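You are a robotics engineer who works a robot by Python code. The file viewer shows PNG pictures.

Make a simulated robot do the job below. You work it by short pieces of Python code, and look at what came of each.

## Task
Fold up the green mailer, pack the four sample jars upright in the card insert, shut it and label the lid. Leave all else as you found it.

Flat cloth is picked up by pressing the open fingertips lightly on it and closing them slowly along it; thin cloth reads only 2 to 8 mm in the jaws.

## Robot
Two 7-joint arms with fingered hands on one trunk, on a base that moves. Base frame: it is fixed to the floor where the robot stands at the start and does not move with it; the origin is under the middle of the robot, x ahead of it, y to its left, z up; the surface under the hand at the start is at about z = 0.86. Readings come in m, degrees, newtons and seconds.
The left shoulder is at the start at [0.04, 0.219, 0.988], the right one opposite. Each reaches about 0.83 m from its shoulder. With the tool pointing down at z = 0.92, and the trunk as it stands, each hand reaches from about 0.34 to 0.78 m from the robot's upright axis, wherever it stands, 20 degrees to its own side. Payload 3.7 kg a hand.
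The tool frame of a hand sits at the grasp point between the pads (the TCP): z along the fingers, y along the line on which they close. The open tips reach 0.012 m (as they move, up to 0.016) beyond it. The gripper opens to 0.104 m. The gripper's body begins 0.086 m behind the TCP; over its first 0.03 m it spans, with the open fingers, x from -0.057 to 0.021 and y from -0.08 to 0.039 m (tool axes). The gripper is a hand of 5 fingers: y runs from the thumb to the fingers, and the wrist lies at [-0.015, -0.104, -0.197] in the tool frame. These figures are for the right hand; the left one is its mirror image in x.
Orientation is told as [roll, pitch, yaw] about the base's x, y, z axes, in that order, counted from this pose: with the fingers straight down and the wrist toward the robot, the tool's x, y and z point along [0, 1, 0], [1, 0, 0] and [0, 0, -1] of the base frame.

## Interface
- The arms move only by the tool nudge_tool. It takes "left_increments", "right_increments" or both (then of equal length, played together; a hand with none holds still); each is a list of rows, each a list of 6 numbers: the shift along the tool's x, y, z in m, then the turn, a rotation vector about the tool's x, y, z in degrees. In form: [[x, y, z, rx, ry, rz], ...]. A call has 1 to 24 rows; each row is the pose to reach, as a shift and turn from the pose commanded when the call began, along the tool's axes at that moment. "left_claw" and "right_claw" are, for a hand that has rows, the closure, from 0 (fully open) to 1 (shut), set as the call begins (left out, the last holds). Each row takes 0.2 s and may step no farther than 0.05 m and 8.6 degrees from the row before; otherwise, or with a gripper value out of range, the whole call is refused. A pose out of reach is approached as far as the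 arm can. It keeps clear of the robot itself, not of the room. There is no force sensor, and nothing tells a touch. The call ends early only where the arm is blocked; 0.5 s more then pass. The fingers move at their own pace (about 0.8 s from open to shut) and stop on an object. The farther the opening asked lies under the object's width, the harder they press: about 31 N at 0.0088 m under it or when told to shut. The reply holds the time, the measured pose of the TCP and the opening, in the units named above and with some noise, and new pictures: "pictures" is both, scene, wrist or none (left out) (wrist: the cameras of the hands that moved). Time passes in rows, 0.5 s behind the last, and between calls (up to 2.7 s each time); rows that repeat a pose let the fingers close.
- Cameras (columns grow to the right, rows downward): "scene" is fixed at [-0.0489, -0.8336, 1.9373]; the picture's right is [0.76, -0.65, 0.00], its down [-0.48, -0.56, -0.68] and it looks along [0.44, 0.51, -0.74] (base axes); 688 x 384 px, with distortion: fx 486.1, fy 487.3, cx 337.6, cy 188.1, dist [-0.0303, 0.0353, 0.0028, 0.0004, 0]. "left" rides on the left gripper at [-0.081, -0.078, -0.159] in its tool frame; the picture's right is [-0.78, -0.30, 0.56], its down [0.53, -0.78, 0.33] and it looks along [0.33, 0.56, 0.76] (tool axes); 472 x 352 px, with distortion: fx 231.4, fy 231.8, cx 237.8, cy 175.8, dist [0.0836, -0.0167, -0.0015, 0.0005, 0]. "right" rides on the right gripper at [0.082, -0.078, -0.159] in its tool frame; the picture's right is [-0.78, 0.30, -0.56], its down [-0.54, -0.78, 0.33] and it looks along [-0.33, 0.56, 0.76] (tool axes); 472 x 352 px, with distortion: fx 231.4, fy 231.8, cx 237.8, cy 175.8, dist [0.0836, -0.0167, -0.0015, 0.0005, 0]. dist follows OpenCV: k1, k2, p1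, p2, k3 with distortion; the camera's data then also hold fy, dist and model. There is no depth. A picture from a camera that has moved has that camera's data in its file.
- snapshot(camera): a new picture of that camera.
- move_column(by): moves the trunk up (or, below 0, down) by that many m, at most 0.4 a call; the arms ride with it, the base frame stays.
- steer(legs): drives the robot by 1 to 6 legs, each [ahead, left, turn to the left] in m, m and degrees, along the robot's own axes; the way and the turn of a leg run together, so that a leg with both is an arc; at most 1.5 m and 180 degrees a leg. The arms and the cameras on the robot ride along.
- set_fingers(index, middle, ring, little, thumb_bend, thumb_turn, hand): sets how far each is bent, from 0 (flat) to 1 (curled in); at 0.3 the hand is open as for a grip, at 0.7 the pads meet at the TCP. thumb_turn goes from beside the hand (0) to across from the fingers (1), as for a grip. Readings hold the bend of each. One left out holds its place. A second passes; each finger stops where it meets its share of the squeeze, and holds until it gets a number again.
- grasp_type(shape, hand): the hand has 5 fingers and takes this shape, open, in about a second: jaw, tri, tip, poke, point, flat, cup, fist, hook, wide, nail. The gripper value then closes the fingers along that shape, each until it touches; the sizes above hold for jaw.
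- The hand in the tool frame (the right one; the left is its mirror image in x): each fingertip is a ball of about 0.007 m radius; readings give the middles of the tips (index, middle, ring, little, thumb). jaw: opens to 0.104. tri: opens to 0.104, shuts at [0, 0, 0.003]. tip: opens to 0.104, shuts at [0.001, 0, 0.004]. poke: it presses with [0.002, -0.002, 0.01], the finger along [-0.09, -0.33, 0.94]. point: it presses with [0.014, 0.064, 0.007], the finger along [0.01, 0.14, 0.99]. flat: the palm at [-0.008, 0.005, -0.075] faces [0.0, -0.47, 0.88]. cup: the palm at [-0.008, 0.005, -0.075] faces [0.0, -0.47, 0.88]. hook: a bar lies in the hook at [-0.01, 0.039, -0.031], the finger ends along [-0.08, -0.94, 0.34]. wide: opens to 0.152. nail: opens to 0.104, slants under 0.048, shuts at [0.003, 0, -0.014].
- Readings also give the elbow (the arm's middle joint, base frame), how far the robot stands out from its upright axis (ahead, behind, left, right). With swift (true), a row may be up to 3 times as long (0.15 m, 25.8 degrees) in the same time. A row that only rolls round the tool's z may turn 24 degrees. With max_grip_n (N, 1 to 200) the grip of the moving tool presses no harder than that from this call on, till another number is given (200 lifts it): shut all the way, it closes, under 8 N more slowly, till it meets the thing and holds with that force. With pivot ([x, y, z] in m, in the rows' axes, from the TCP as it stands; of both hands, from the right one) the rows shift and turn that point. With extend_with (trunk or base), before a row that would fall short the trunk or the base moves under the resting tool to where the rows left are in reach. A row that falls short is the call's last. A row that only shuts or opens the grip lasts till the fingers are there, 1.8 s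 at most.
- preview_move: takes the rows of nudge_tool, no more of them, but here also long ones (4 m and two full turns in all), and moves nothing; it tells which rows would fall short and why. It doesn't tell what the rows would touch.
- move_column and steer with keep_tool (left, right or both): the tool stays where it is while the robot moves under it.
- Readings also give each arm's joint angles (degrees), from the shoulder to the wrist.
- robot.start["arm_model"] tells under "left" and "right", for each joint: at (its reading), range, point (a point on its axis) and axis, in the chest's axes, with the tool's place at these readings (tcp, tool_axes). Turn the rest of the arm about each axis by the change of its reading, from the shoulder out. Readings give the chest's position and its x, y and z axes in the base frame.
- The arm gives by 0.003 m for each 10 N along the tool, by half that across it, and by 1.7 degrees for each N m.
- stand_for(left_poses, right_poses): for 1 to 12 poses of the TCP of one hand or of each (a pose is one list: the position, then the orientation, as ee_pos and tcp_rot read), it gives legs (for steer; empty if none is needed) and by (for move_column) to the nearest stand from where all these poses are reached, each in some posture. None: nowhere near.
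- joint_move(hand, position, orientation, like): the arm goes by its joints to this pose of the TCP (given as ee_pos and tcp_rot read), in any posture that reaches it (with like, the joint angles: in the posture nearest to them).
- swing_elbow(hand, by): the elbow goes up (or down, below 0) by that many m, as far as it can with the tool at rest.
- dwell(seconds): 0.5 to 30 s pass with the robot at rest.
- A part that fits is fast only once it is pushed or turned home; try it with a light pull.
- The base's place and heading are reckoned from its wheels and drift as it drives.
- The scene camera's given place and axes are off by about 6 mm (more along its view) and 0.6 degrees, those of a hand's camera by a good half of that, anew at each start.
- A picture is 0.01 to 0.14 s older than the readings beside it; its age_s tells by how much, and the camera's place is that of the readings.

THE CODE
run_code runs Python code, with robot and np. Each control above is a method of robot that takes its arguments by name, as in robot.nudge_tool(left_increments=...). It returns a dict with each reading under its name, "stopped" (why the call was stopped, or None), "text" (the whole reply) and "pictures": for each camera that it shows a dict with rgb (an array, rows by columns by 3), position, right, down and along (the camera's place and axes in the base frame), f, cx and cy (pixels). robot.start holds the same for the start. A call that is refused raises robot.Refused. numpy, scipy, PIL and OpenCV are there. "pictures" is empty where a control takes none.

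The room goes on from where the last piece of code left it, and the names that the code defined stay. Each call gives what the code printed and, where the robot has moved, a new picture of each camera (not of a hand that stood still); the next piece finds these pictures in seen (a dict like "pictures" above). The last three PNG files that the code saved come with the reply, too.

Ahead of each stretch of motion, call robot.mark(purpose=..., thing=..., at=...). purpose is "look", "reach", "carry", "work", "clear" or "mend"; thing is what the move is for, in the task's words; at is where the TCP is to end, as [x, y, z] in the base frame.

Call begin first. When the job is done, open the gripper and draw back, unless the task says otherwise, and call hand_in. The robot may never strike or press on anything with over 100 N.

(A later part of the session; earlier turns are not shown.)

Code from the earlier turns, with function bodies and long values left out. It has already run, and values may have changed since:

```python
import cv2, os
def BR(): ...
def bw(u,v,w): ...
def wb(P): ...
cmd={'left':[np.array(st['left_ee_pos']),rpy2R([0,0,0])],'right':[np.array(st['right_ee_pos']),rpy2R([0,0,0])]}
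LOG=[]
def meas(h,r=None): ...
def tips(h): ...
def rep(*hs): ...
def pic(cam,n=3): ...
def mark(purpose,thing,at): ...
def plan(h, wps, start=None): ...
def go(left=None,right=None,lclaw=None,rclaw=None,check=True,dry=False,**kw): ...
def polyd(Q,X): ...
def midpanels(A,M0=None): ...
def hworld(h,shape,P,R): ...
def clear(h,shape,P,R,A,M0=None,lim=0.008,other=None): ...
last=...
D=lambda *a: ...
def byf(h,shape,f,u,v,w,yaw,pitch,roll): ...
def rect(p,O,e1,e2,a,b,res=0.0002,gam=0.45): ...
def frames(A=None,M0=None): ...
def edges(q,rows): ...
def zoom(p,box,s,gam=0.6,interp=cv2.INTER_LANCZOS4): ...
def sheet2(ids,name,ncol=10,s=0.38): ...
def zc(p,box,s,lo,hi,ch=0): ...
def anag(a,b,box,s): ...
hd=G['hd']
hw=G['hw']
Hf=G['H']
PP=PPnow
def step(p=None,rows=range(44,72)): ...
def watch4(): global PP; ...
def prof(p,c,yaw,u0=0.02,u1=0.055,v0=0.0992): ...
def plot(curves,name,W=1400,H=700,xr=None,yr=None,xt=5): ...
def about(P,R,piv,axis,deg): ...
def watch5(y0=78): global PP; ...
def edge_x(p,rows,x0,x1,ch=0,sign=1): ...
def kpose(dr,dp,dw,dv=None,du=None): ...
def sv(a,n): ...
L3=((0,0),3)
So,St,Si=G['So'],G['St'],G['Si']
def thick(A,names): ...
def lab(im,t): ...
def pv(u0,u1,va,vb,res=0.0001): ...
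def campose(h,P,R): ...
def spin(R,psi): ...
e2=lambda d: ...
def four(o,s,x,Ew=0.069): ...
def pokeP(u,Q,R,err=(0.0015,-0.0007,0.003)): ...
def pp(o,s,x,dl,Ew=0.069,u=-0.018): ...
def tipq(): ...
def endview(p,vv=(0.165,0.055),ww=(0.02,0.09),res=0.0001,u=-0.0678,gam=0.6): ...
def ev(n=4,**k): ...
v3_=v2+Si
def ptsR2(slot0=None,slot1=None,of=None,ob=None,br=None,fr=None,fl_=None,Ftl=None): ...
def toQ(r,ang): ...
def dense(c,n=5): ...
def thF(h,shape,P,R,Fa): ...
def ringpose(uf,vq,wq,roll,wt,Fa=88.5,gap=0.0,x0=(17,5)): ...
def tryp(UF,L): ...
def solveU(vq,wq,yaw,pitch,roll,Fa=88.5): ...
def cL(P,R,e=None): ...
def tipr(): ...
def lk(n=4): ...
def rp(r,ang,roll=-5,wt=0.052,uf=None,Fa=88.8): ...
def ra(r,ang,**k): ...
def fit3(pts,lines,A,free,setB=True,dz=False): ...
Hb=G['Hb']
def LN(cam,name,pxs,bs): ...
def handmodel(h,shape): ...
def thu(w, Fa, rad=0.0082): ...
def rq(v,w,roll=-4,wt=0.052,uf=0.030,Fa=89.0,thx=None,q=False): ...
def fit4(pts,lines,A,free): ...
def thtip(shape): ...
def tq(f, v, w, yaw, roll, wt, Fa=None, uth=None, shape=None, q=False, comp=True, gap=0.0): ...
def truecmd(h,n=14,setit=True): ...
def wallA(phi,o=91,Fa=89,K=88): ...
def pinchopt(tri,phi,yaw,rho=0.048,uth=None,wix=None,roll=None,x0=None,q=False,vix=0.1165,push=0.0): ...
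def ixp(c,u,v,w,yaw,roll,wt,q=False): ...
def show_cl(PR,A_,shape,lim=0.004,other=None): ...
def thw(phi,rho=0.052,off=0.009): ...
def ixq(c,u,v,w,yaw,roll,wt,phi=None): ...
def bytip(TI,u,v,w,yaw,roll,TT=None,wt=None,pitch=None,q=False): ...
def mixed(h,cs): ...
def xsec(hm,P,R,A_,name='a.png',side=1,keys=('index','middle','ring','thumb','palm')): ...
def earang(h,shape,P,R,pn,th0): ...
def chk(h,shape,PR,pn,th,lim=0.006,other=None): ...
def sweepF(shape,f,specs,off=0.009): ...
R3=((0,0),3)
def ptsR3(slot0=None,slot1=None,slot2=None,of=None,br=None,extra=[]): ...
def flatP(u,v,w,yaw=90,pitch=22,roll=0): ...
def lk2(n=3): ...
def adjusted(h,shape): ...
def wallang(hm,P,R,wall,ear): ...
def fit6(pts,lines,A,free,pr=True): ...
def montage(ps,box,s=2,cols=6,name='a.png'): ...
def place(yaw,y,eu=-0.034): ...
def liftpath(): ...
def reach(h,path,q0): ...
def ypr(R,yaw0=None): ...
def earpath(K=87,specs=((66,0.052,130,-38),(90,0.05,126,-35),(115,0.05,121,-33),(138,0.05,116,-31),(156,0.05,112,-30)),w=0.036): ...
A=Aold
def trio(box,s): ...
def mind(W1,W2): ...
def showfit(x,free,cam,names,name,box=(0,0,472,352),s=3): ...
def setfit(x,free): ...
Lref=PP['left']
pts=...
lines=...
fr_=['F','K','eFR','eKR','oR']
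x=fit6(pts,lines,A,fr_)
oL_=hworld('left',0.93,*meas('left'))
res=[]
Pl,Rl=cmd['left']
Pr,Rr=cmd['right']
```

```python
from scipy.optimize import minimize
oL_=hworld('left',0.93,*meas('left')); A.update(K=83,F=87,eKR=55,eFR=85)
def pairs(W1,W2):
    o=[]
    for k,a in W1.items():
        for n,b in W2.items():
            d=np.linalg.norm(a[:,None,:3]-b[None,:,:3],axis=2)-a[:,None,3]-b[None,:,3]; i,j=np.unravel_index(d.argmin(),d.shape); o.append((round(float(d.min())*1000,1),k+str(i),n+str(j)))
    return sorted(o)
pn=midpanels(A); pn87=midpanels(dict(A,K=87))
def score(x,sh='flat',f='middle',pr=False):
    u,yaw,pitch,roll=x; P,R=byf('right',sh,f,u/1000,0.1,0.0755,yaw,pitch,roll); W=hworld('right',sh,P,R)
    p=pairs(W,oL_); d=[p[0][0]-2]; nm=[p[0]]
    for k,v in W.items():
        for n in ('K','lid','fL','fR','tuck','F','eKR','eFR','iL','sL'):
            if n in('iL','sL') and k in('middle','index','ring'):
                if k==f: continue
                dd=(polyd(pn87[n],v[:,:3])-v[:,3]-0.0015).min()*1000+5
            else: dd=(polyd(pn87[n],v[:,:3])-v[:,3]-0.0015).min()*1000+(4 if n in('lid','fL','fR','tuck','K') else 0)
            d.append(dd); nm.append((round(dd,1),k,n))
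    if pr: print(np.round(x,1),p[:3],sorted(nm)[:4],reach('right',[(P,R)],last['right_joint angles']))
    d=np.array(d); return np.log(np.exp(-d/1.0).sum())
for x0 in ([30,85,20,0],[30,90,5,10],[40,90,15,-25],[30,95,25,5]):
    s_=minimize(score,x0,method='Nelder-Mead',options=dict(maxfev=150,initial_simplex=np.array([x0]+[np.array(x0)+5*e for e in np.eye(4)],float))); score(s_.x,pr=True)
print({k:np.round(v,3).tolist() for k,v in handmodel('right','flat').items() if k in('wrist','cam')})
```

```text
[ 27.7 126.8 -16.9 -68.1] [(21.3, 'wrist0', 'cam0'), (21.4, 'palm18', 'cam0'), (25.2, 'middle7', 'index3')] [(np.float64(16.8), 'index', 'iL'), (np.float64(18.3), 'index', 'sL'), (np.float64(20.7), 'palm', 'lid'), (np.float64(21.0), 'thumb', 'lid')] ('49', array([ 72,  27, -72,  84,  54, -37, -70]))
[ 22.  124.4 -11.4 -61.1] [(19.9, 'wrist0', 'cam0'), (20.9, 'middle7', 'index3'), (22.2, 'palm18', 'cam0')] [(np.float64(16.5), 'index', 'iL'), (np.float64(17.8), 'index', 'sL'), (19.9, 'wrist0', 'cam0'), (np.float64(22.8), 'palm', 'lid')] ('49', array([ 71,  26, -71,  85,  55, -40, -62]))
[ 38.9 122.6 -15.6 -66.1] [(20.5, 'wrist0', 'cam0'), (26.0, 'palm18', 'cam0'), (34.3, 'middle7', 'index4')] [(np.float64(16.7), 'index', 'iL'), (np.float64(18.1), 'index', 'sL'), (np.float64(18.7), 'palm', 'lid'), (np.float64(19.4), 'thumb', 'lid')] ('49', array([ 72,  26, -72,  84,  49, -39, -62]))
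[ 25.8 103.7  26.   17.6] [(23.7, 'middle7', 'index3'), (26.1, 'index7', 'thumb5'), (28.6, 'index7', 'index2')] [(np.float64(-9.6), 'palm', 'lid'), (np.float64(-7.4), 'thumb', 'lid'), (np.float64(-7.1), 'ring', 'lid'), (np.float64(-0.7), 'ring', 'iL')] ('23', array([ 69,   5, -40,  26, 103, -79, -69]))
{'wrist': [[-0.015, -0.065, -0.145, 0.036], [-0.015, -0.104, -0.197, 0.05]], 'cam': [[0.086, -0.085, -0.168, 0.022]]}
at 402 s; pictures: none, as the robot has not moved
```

```python
for roll in (0,-15,-30,-45):
    f_=lambda y:score([y[0],y[1],y[2],roll])
    x0=np.array([30,88-roll*0.5,10.]); s_=minimize(f_,x0,method='Nelder-Mead',options=dict(maxfev=100,initial_simplex=np.array([x0]+[x0+5*e for e in np.eye(3)]))); score([*s_.x,roll],pr=True)
    P,R=byf('right','flat','middle',s_.x[0]/1000,0.1,0.0755,s_.x[1],s_.x[2],roll); W=hworld('right','flat',P,R); print('    tips',{k:np.round(wb(W[k][-1,:3]),3).tolist() for k in W})
print(np.round(handmodel('right','flat')['middle'],3)); print(np.round(handmodel('right','flat')['palm'],3))
```

```text
[14.  91.3 28.3  0. ] [(9.0, 'thumb15', 'thumb5'), (9.4, 'index6', 'thumb6'), (15.4, 'middle7', 'index3')] [(9.0, 'thumb15', 'thumb5'), (np.float64(9.0), 'wrist', 'fR'), (np.float64(9.2), 'ring', 'iL'), (np.float64(9.2), 'ring', 'sL')] ('48', array([ 55,  26, -58,  80,  85, -38, -31]))
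    tips {'thumb': [-0.037, 0.044, 0.077], 'index': [-0.009, 0.089, 0.075], 'middle': [0.014, 0.1, 0.076], 'ring': [0.037, 0.091, 0.075], 'little': [0.059, 0.066, 0.076], 'palm': [0.038, -0.089, 0.084], 'wrist': [0.025, -0.172, 0.133], 'cam': [-0.077, -0.144, 0.116]}
[ 15.5 103.8   2.3 -15. ] [(12.8, 'index6', 'thumb5'), (12.8, 'palm3', 'cam0'), (12.8, 'thumb15', 'thumb4')] [(np.float64(11.5), 'little', 'lid'), (np.float64(12.7), 'palm', 'lid'), (12.8, 'index6', 'thumb5'), (np.float64(13.3), 'index', 'iL')] ('44', array([ 75,  21, -68,  75,  78, -60, -31]))
    tips {'thumb': [-0.029, 0.04, 0.086], 'index': [-0.005, 0.085, 0.073], 'middle': [0.015, 0.1, 0.076], 'ring': [0.038, 0.096, 0.085], 'little': [0.061, 0.079, 0.102], 'palm': [0.049, -0.064, 0.167], 'wrist': [0.027, -0.123, 0.241], 'cam': [-0.066, -0.124, 0.187]}
[ 16.4 112.6   0.5 -30. ] [(16.9, 'index7', 'thumb10'), (16.9, 'middle7', 'index3'), (16.9, 'wrist0', 'cam0')] [(np.float64(14.7), 'index', 'iL'), (np.float64(14.7), 'index', 'sL'), (np.float64(15.6), 'palm', 'lid'), (np.float64(16.8), 'little', 'lid')] ('45', array([ 74,  23, -68,  78,  72, -54, -43]))
    tips {'thumb': [-0.02, 0.033, 0.072], 'index': [-0.001, 0.083, 0.067], 'middle': [0.016, 0.1, 0.076], 'ring': [0.036, 0.099, 0.09], 'little': [0.056, 0.083, 0.112], 'palm': [0.05, -0.064, 0.168], 'wrist': [0.019, -0.13, 0.231], 'cam': [-0.056, -0.14, 0.155]}
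[ 19.1 119.5  -3.9 -45. ] [(18.8, 'middle7', 'index3'), (18.8, 'wrist0', 'cam0'), (22.9, 'index7', 'thumb10')] [(np.float64(16.0), 'index', 'iL'), (np.float64(16.5), 'index', 'sL'), (np.float64(17.1), 'palm', 'lid'), (18.8, 'middle7', 'index3')] ('47', array([ 72,  25, -69,  81,  64, -48, -53]))
    tips {'thumb': [-0.006, 0.03, 0.061], 'index': [0.007, 0.081, 0.062], 'middle': [0.019, 0.1, 0.076], 'ring': [0.034, 0.1, 0.095], 'little': [0.05, 0.086, 0.121], 'palm': [0.049, -0.064, 0.169], 'wrist': [0.012, -0.138, 0.219], 'cam': [-0.039, -0.152, 0.126]}
[[-0.011  0.034 -0.071  0.01 ]
 [-0.011  0.044 -0.065  0.01 ]
 [-0.011  0.054 -0.059  0.01 ]
 [-0.011  0.063 -0.053  0.009]
 [-0.011  0.073 -0.046  0.009]
 [-0.011  0.085 -0.037  0.008]
 [-0.011  0.097 -0.028  0.008]
 [-0.011  0.108 -0.018  0.007]]
[[ 0.007  0.029 -0.076  0.016]
 [ 0.007  0.012 -0.087  0.016]
 [ 0.007 -0.005 -0.097  0.016]
 [ 0.007 -0.022 -0.107  0.016]
 [ 0.007 -0.039 -0.117  0.016]
 [-0.01   0.029 -0.076  0.016]
 [-0.01   0.012 -0.087  0.016]
 [-0.01  -0.005 -0.097  0.016]
 [-0.01  -0.022 -0.107  0.016]
 [-0.01  -0.039 -0.117  0.016]
 [-0.026  0.029 -0.076  0.016]
 [-0.026  0.012 -0.087  0.016]
 [-0.026 -0.005 -0.097  0.016]
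 [-0.026 -0.022 -0.107  0.016]
 [-0.026 -0.039 -0.117  0.016]
 [-0.042  0.029 -0.076  0.016]
 [-0.042  0.012 -0.087  0.016]
 [-0.042 -0.005 -0.097  0.016]
 [-0.042 -0.022 -0.107  0.016]
 [-0.042 -0.039 -0.117  0.016]
 [ 0.    -0.055 -0.115  0.018]
 [-0.03  -0.055 -0.115  0.018]]
at 402 s; pictures: none, as the robot has not moved
```

```python
def topP(w,v=0.099,u=0.019): return byf('right','flat','middle',u,v,w,104,2,-15)
PT0=topP(0.088); Pm=byf('right','flat','middle',0.008,0.03,0.1,98,10,-9)
for P,R in plan('right',[(*Pm,3),(*PT0,3)]): print(pairs(hworld('right','flat',P,R),oL_)[0],clear('right','flat',P,R,A,lim=0.012)[:3])
mark('work','top of the left wall of the mailer',topP(0.07)[0])
Pl,Rl=cmd['left']
go(right=[(*Pm,3),(*PT0,3)],left=[(Pl,Rl,6)],lclaw=1.0,max_grip_n=14)
print(np.round([wb(t) for t in tips('left')],4)); print(np.round([wb(t) for t in tips('right')],4))
PP['left']=pic('left',10); PP['right']=pic('right',3)
sv(np.hstack([zoom(Lref,(195,80,335,290),5,0.5),zoom(PP['left'],(195,80,335,290),5,0.5)]),'a.png'); sv(zoom(PP['right'],(0,0,472,352),3,0.7),'b.png')
```

```text
(66.6, 'middle5', 'cam0') []
(49.9, 'middle3', 'cam0') []
(24.4, 'palm0', 'cam0') []
(16.9, 'palm1', 'cam0') []
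(10.7, 'palm2', 'cam0') []
(6.5, 'palm3', 'cam0') []
left tcp [0.5429 0.0895 0.8928] box [-0.0138  0.1047  0.0317] err mm [ 2.1  1.2 10.6] deg [ 0.1 -0.8 -0. ] gap 0.0071 bend [0.66, 0.71, 0.71, 0.71, 0.66, 1.0] q [ 70  23 -73  92  21 -94  96]
right tcp [ 0.5145 -0.0311  0.9255] box [ 0.0401 -0.0069  0.0644] err mm [0.6 0.  0.3] deg [-0.2 -0.1  0. ] gap 0.0006 bend [0.0, 0.0, 0.0, 0.01, 0.7, 0.0] q [ 79  22 -71  75  81 -60 -31]
[[-0.0029  0.1139  0.0312]
 [-0.0232  0.1136  0.0271]
 [-0.0352  0.1208  0.0269]
 [-0.0513  0.1278  0.0359]
 [-0.0168  0.0947  0.027 ]]
[[-0.0005  0.081   0.0877]
 [ 0.0197  0.0959  0.09  ]
 [ 0.0409  0.0931  0.0995]
 [ 0.0649  0.0735  0.1134]
 [-0.0243  0.034   0.1008]]
at 404 s; pictures: scene, right, a.png, b.png
```

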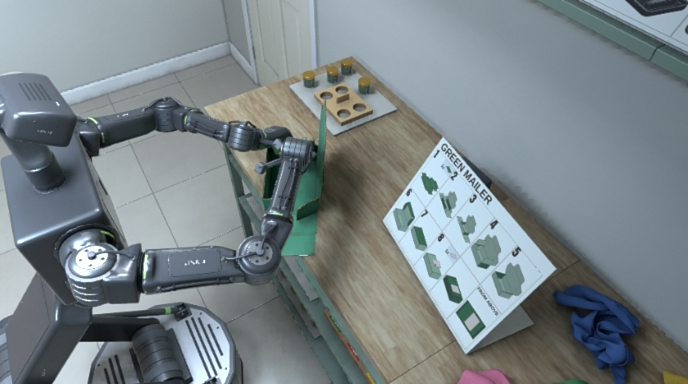

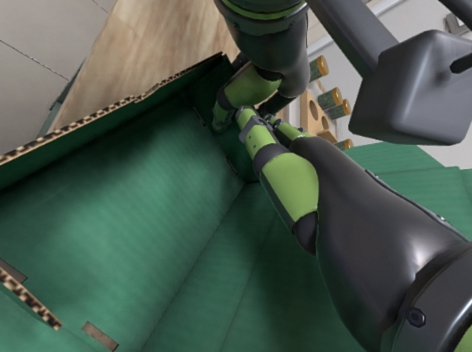

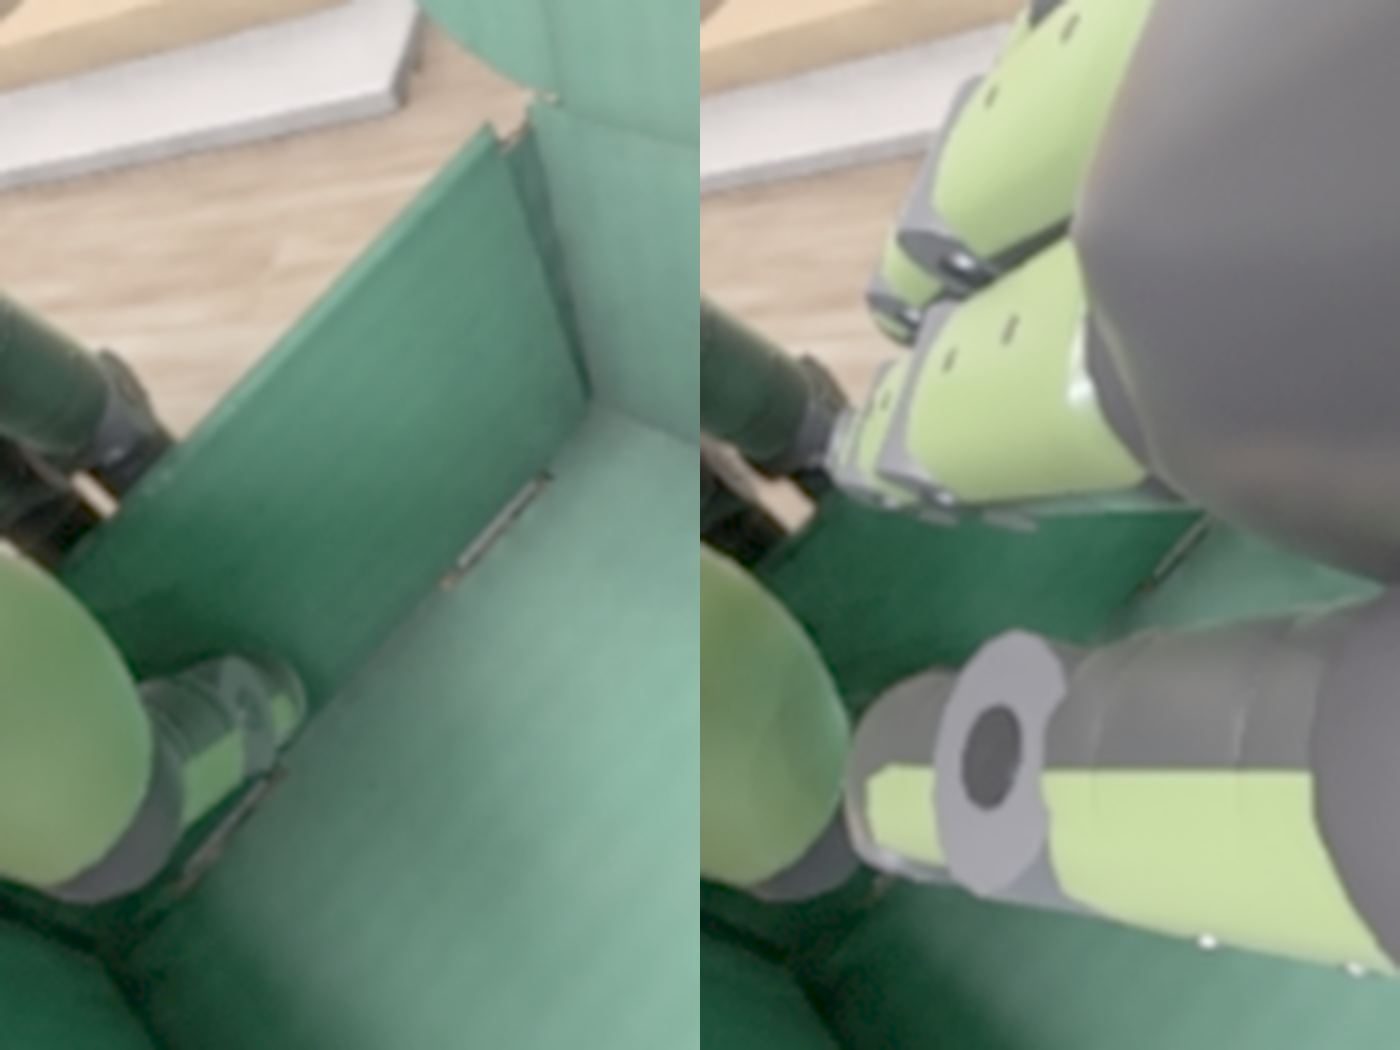

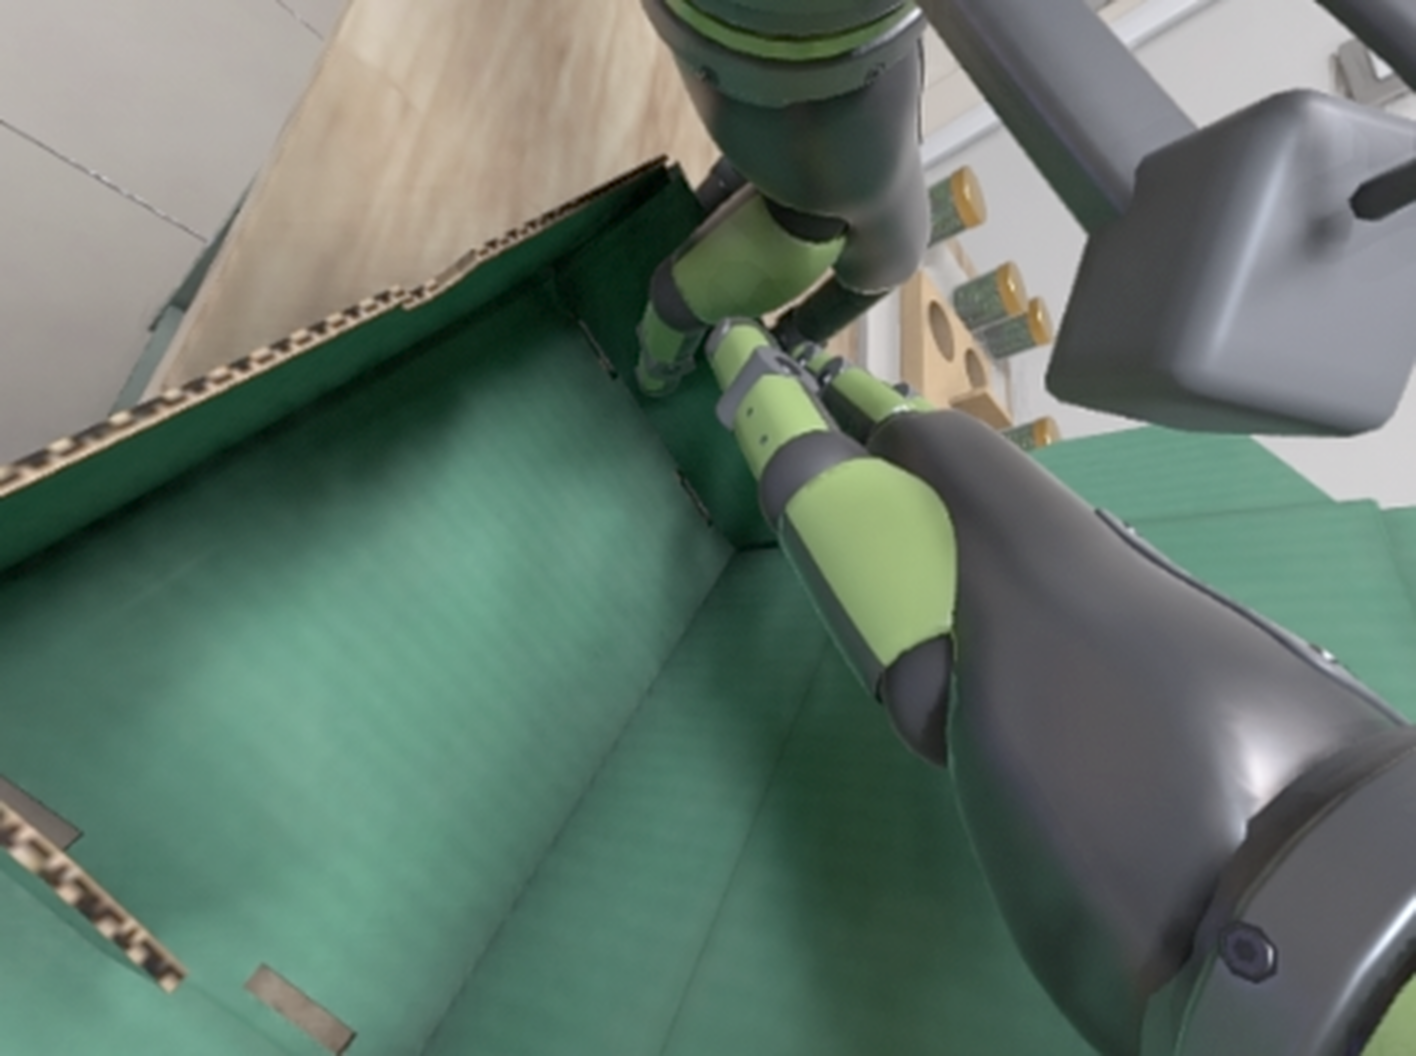

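```python
PP['right']=pic('right',8); Rref=PP['right']; Lref2=PP['left']
go(right=[(*topP(0.076,v=0.1035),1),(*topP(0.063,v=0.1035),2)])
rep('left')
print(np.round([wb(t) for t in tips('left')],4)); print(np.round([wb(t) for t in tips('right')],4))
PP['left']=pic('left',10); PP['right']=pic('right',8)
sv(np.hstack([zoom(Lref2,(195,80,335,290),5,0.5),zoom(PP['left'],(195,80,335,290),5,0.5)]),'a.png'); sv(np.hstack([zoom(Rref,(170,40,280,200),6,0.5),zoom(PP['right'],(170,40,280,200),6,0.5)]),'b.png')
```

```text
right tcp [ 0.519  -0.0256  0.9027] box [0.0402 0.0002 0.0416] err mm [0.6 2.6 2.5] deg [ 1.1 -0.  -0.1] gap 0.0959 bend [0.0, 0.0, 0.0, 0.01, 0.7, 0.0] q [ 76  22 -71  74  80 -57 -32]
left tcp [0.5428 0.0895 0.8928] box [-0.0139  0.1046  0.0317] err mm [ 2.   1.1 10.6] deg [ 0.1 -0.8 -0. ] gap 0.0071 bend [0.66, 0.71, 0.71, 0.71, 0.66, 1.0] q [ 70  23 -73  92  21 -94  96]
[[-0.003   0.1138  0.0312]
 [-0.0233  0.1136  0.0271]
 [-0.0352  0.1207  0.0269]
 [-0.0514  0.1277  0.0359]
 [-0.0169  0.0947  0.027 ]]
[[-0.001   0.0876  0.0678]
 [ 0.0201  0.1063  0.0748]
 [ 0.0412  0.0994  0.079 ]
 [ 0.0652  0.0794  0.0924]
 [-0.0241  0.0404  0.079 ]]
at 405 s; pictures: scene, right, a.png, b.png
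```

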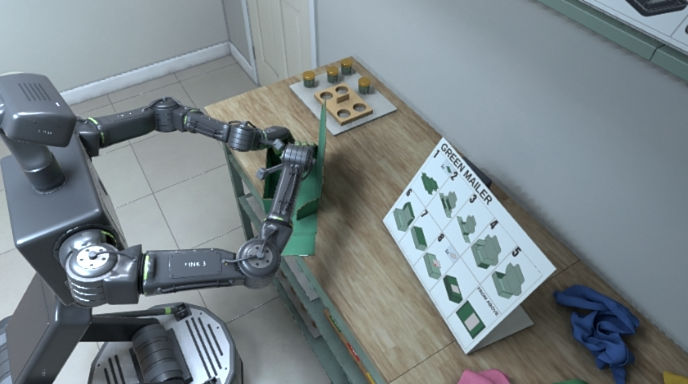

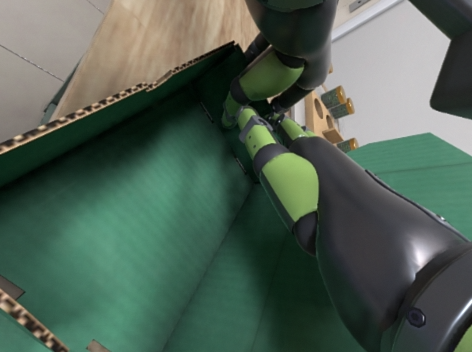

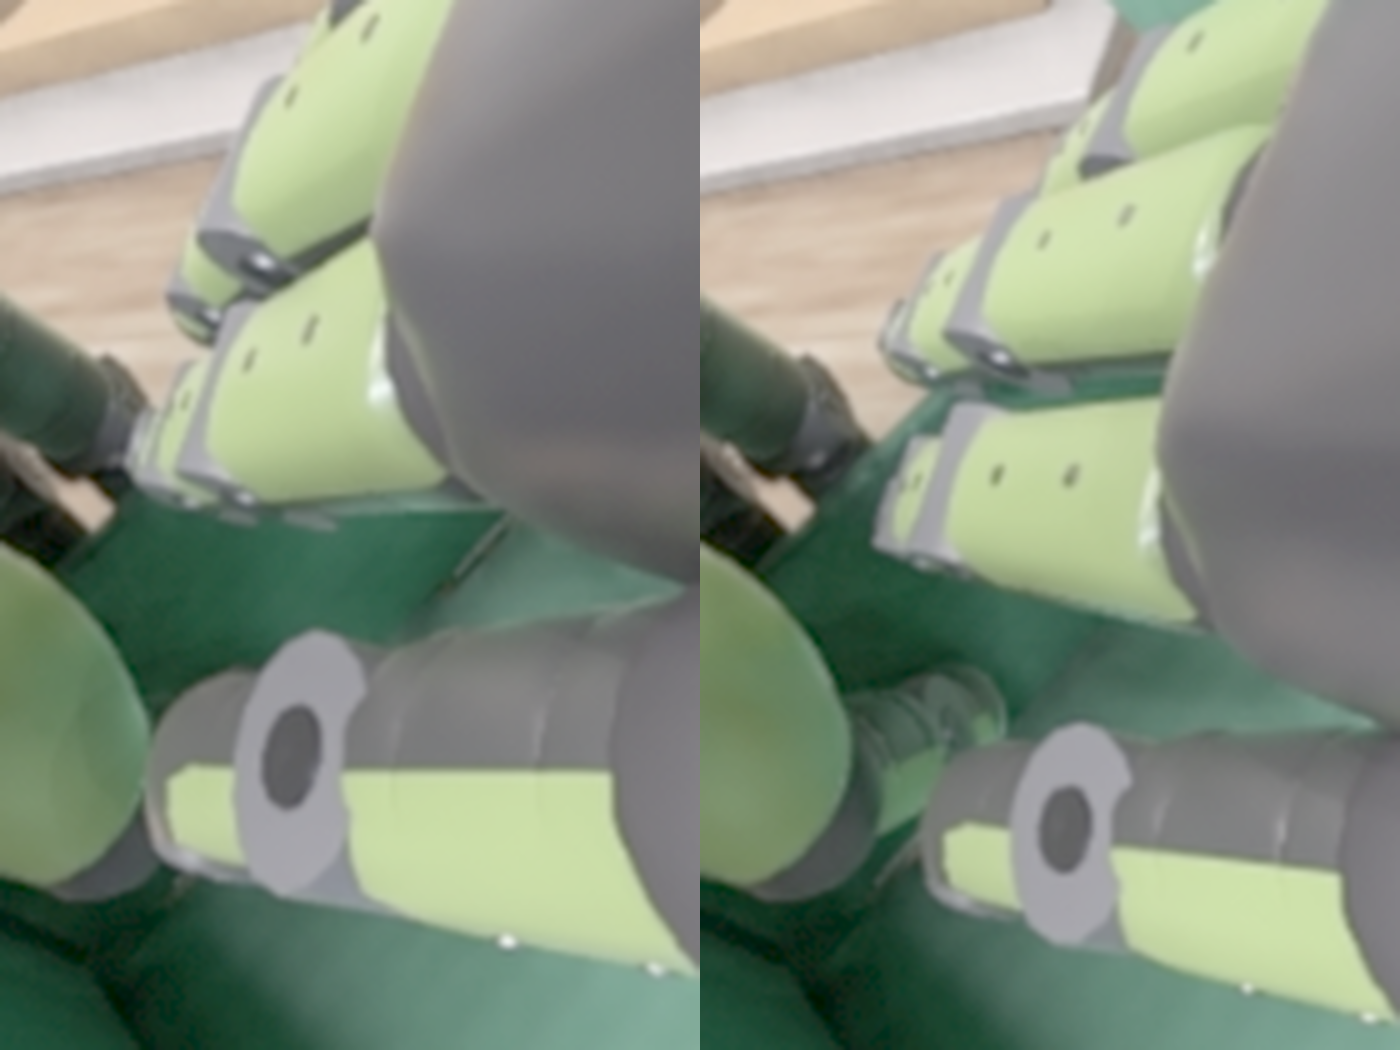

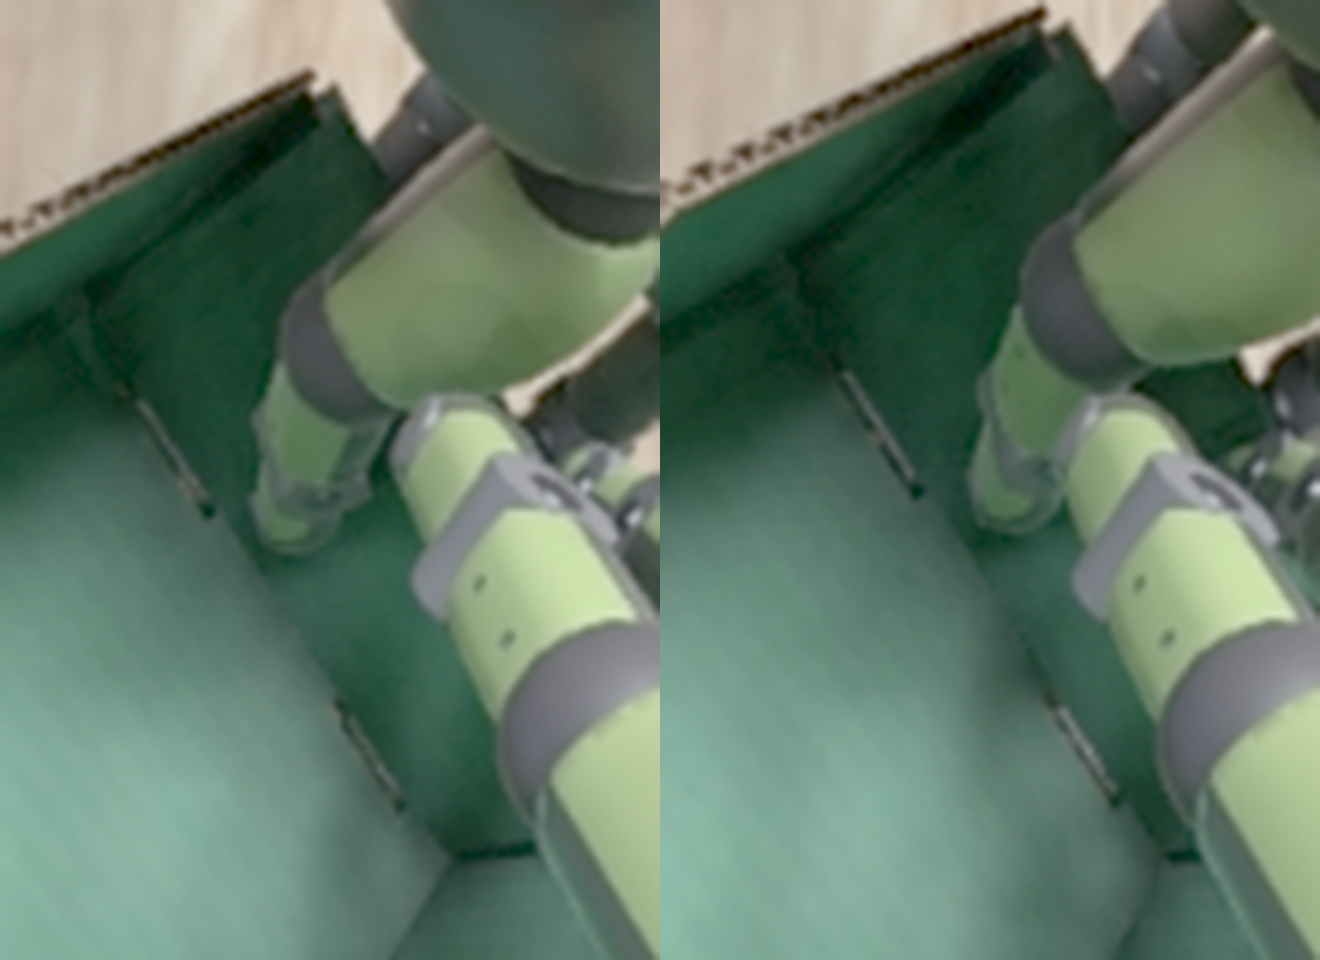

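```python
go(right=[(*topP(0.071,v=0.0965),1),(*topP(0.060,v=0.096),1),(*topP(0.052,v=0.0945),2)])
rep('left')
print(np.round([wb(t) for t in tips('left')],4)); print(np.round([wb(t) for t in tips('right')],4))
R2_=PP['right']; L2_=PP['left']
PP['left']=pic('left',10); PP['right']=pic('right',8)
sv(np.hstack([zoom(L2_,(195,80,335,290),5,0.5),zoom(PP['left'],(195,80,335,290),5,0.5)]),'a.png'); sv(np.hstack([zoom(R2_,(170,30,280,190),6,0.5),zoom(PP['right'],(170,30,280,190),6,0.5)]),'b.png')
```

```text
right tcp [ 0.5128 -0.0336  0.8972] box [ 0.0404 -0.0099  0.0361] err mm [0.8 1.5 8. ] deg [2.8 0.3 0. ] gap 0.0959 bend [0.0, 0.0, 0.0, 0.0, 0.7, 0.0] q [ 74  24 -70  76  80 -55 -33]
left tcp [0.5429 0.0896 0.8925] box [-0.0139  0.1047  0.0314] err mm [ 2.   1.2 10.3] deg [ 0.2 -0.8  0.1] gap 0.0073 bend [0.66, 0.71, 0.71, 0.71, 0.66, 1.0] q [ 70  23 -73  92  21 -94  96]
[[-0.003   0.114   0.031 ]
 [-0.0233  0.1137  0.0268]
 [-0.0352  0.1208  0.0267]
 [-0.0514  0.1278  0.0357]
 [-0.0169  0.0948  0.0267]]
[[-0.0008  0.0766  0.0651]
 [ 0.0179  0.0965  0.0728]
 [ 0.0415  0.0882  0.0763]
 [ 0.0647  0.0689  0.0908]
 [-0.0237  0.029   0.075 ]]
at 406 s; pictures: scene, right, a.png, b.png
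```

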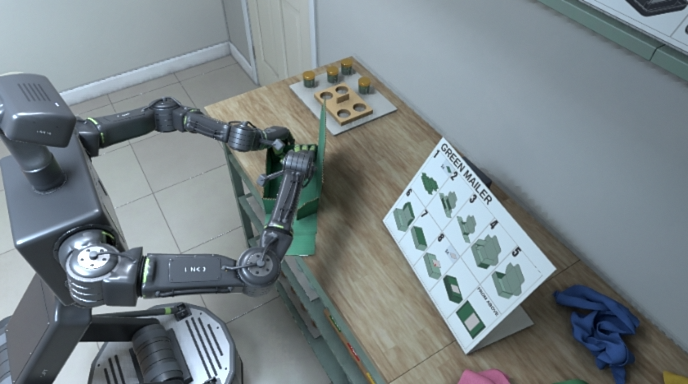

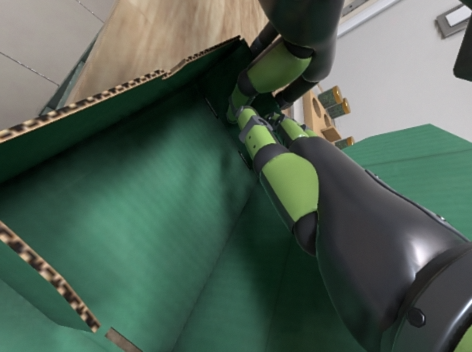

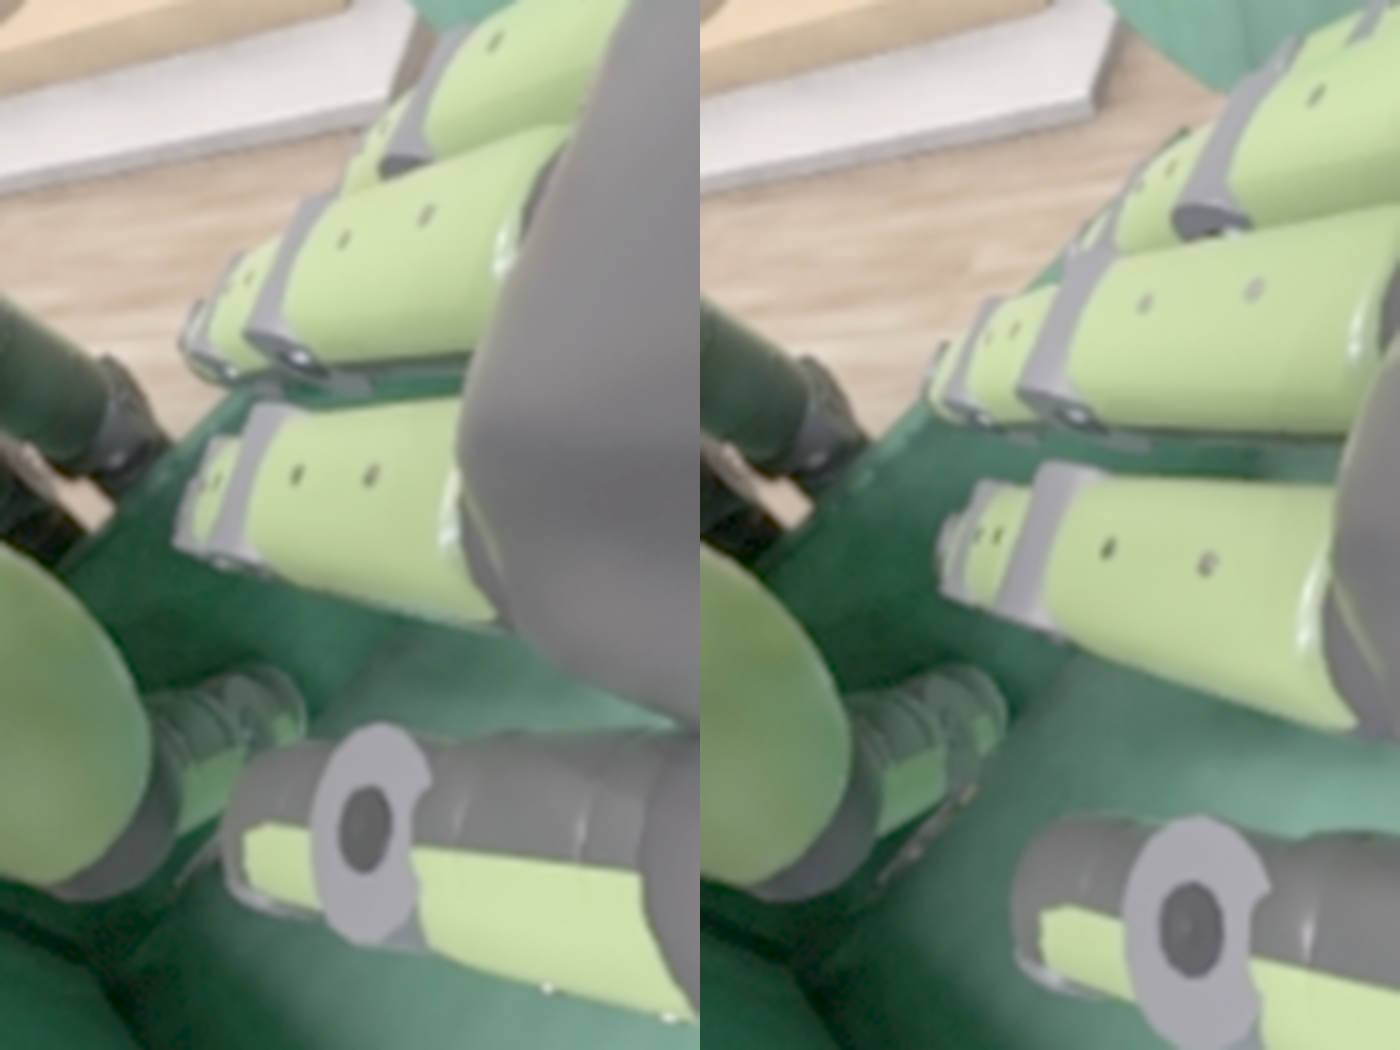

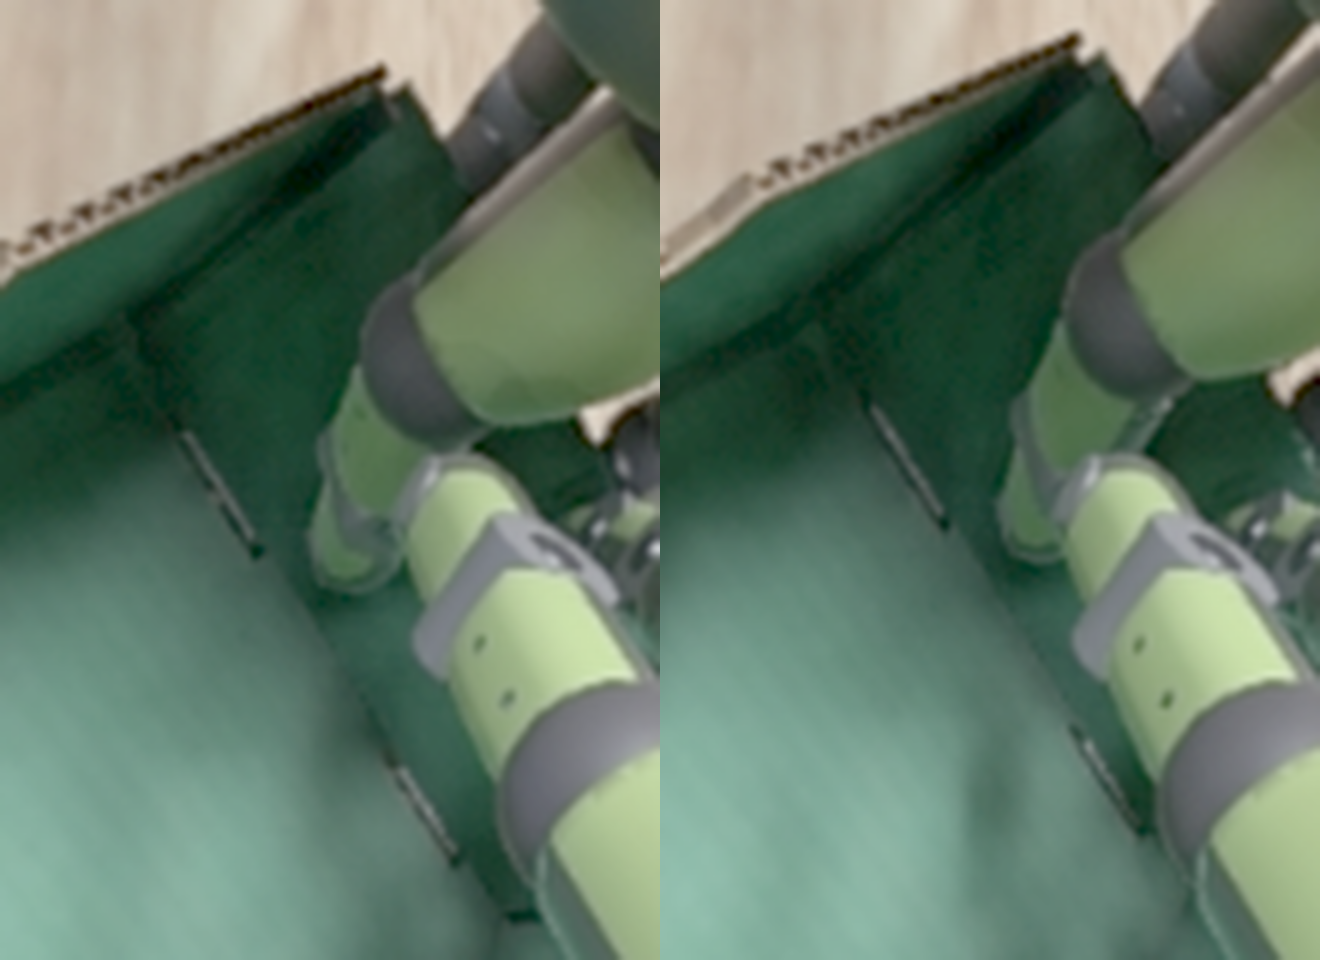

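```python
def facev(p,v=0.0997,uu=(-0.075,0.08),ww=(-0.012,0.08),res=0.00011,gam=0.5):
    im=np.ascontiguousarray(rect(p,bw(0,v,0),BR()[:,0],np.array([0,0,1.]),uu,ww,res=res,gam=gam))
    for w in (0,0.068):
        y=int((ww[1]-w)/res)
        for x in range(0,im.shape[1],60): cv2.line(im,(x,y),(x+6,y),(255,0,0),1)
    return im
L402=[p for p in LOG if p['cam']=='left' and 401<p['clock']<403][-1]
ims=[facev(p,ww=(0.058,0.078)) for p in (Lref,L402,PP['left'])]+[facev(p,ww=(-0.01,0.01),gam=0.4) for p in (Lref,L402,PP['left'])]
sv(np.vstack(ims),'a.png')
ims=[facev(p,ww=(0.058,0.078),gam=0.4) for p in (Rref,R2_,PP['right'])]+[facev(p,ww=(-0.01,0.01),gam=0.4) for p in (Rref,R2_,PP['right'])]
sv(np.vstack(ims),'b.png')
```

```text
at 406 s; pictures: a.png, b.png
```

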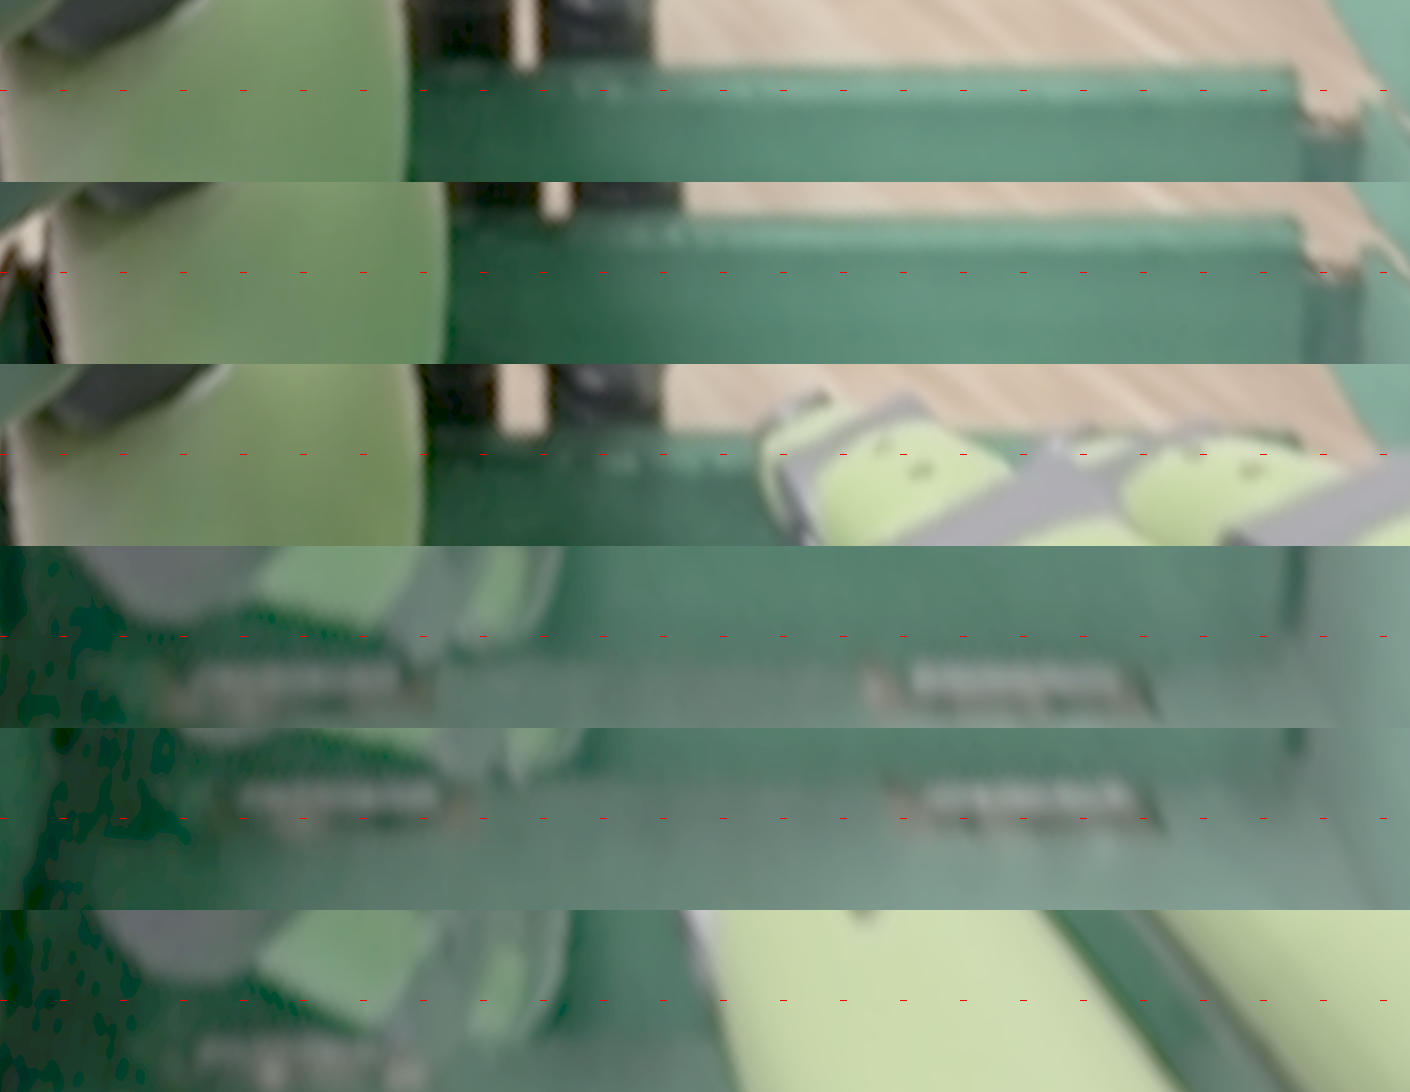

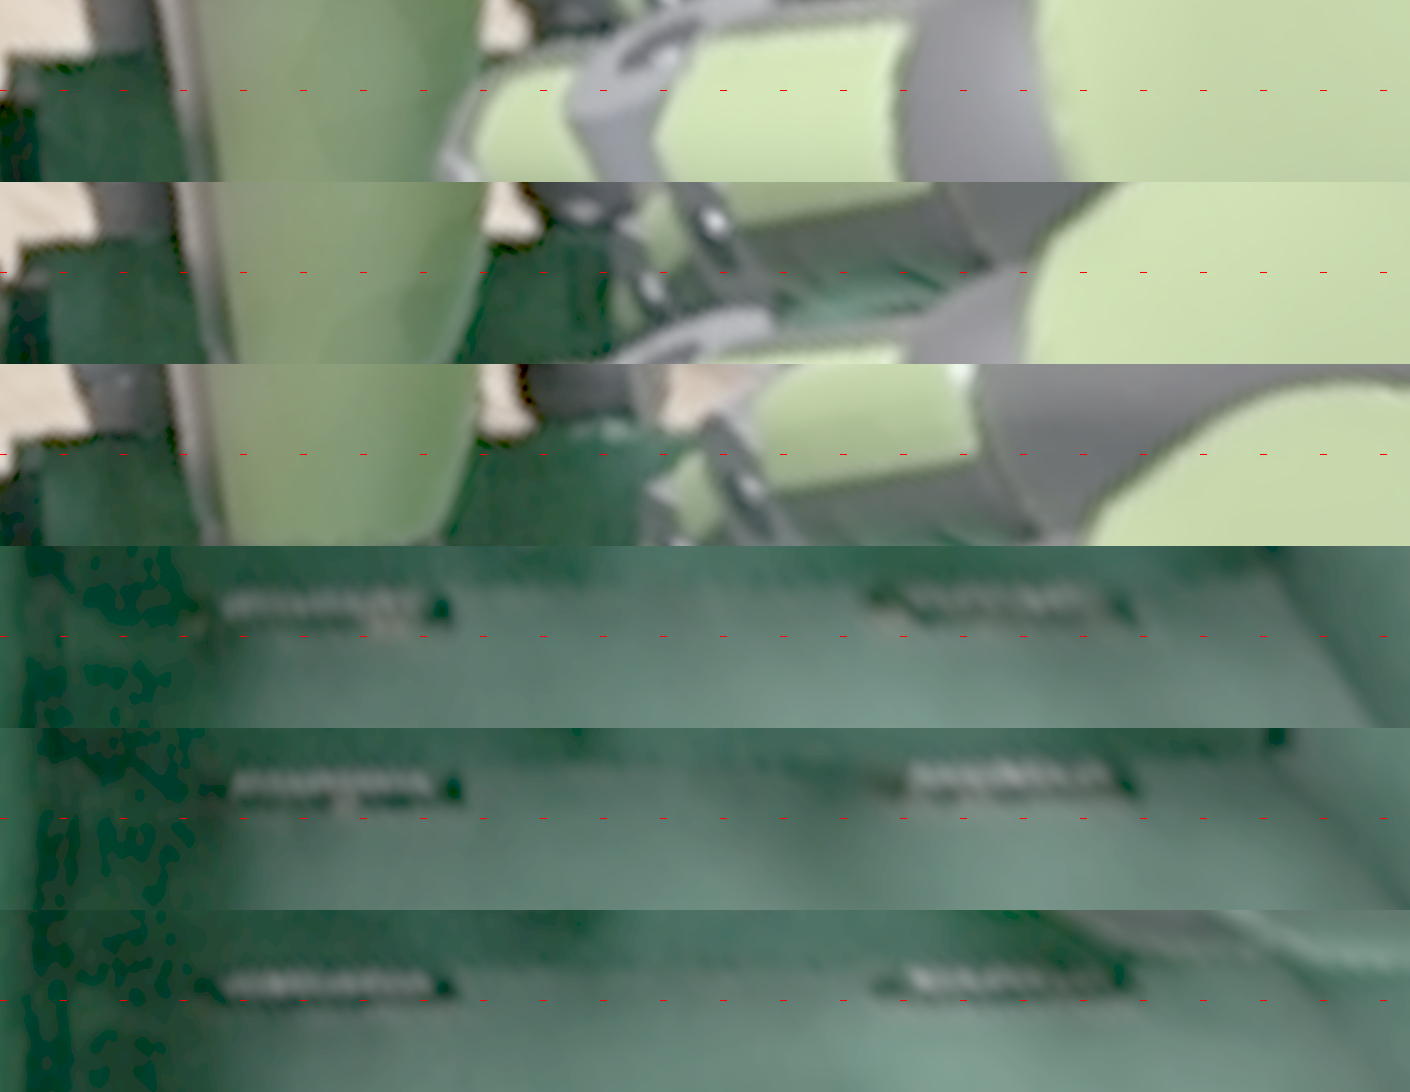

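```python
Pn=dict(PP); PP['right']=[p for p in LOG if p['cam']=='right' and 401<p['clock']<403][-1]; PP['left']=L402
pts=ptsR3(slot2=(716,631),of=(383,662),br=(810,701))+[('right','oR',0.0722,-hw-So,0,(826,893),R3),
 ('left','K',hd+Hb,0.0965,0,(920,302),L3),('left','base',0.053,0.0989,0,(917,529),L3),('left','base',0.023,0.0989,0,(854,597),L3),
 ('right','F',-hd-0.065,-0.1037,-0.003,(601,331),R3),('right','F',-hd-0.0039,-0.1037,-0.003,(487,490),R3),('right','F',-hd-Hf,0.1037,-0.0015,(673,171),R3),('right','eFR',-hd-0.0039,-0.1715,-0.003,(663,597),R3),('right','eFR',-hd-0.05,-0.1715,-0.0015,(750,513),R3),('right','eKR',hd+0.0039,-0.1715,-0.0015,(717,690),R3)]
fr_=['F','K','eFR','eKR','oR']; x=fit6(pts,[],A,fr_); PP.update(Pn)
A.update(F=86,K=83,eKR=float(x[9]),eFR=float(x[8]))
def eartop(A_,rho=0.043,r=0.063,pn='eKR'): return wb((frames(A_)[pn]@np.array([hd+r,-0.1037-rho,-0.0015,1]))[:3])
print(eartop(A),eartop(dict(A,K=90)),eartop(dict(A,K=90,eKR=70)))
for roll in (0,5,10):
  for u in (0.008,0.018):
    for w in (0.07,):
        PR=flatP(u,-0.118,w,90,22,roll); print(roll,u,w,clear('right','flat',*PR,A,lim=0.012))
```

```text
d(uvw) [1.3 0.3 2.4] rot [ 1.6  -2.57  0.01] {'F': np.float64(90.5), 'K': np.float64(82.1), 'eFR': np.float64(87.6), 'eKR': np.float64(54.3), 'oR': np.float64(-1.9)} [4.1 0.7 4.1 6.5 1.4 0.6 1.8 4.7 3.2 2.9 0.5 0.7 0.5] []
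[ 0.04381987 -0.12879425  0.06528586] [ 0.03588183 -0.12879425  0.0615    ] [ 0.03039322 -0.11840687  0.0615    ]
0 0.008 0.07 [(-7, 'little7', 'eKR'), (-1, 'index6', 'eFR'), (5, 'ring4', 'eKR'), (11, 'middle6', 'eFR')]
0 0.018 0.07 [(-4, 'little7', 'eKR'), (0, 'ring5', 'eKR'), (3, 'index6', 'eFR'), (10, 'middle3', 'eKR')]
5 0.008 0.07 [(-6, 'little7', 'eKR'), (1, 'index6', 'eFR'), (3, 'ring4', 'eKR'), (10, 'middle6', 'eFR')]
5 0.018 0.07 [(-6, 'little7', 'eKR'), (0, 'ring4', 'eKR'), (4, 'index6', 'eFR'), (9, 'middle3', 'eKR')]
10 0.008 0.07 [(-6, 'little6', 'eKR'), (1, 'ring4', 'eKR'), (2, 'index7', 'eFR'), (10, 'middle6', 'eFR')]
10 0.018 0.07 [(-7, 'little7', 'eKR'), (-2, 'ring4', 'eKR'), (5, 'index7', 'eFR'), (9, 'middle3', 'eKR')]
at 406 s; pictures: none, as the robot has not moved
```

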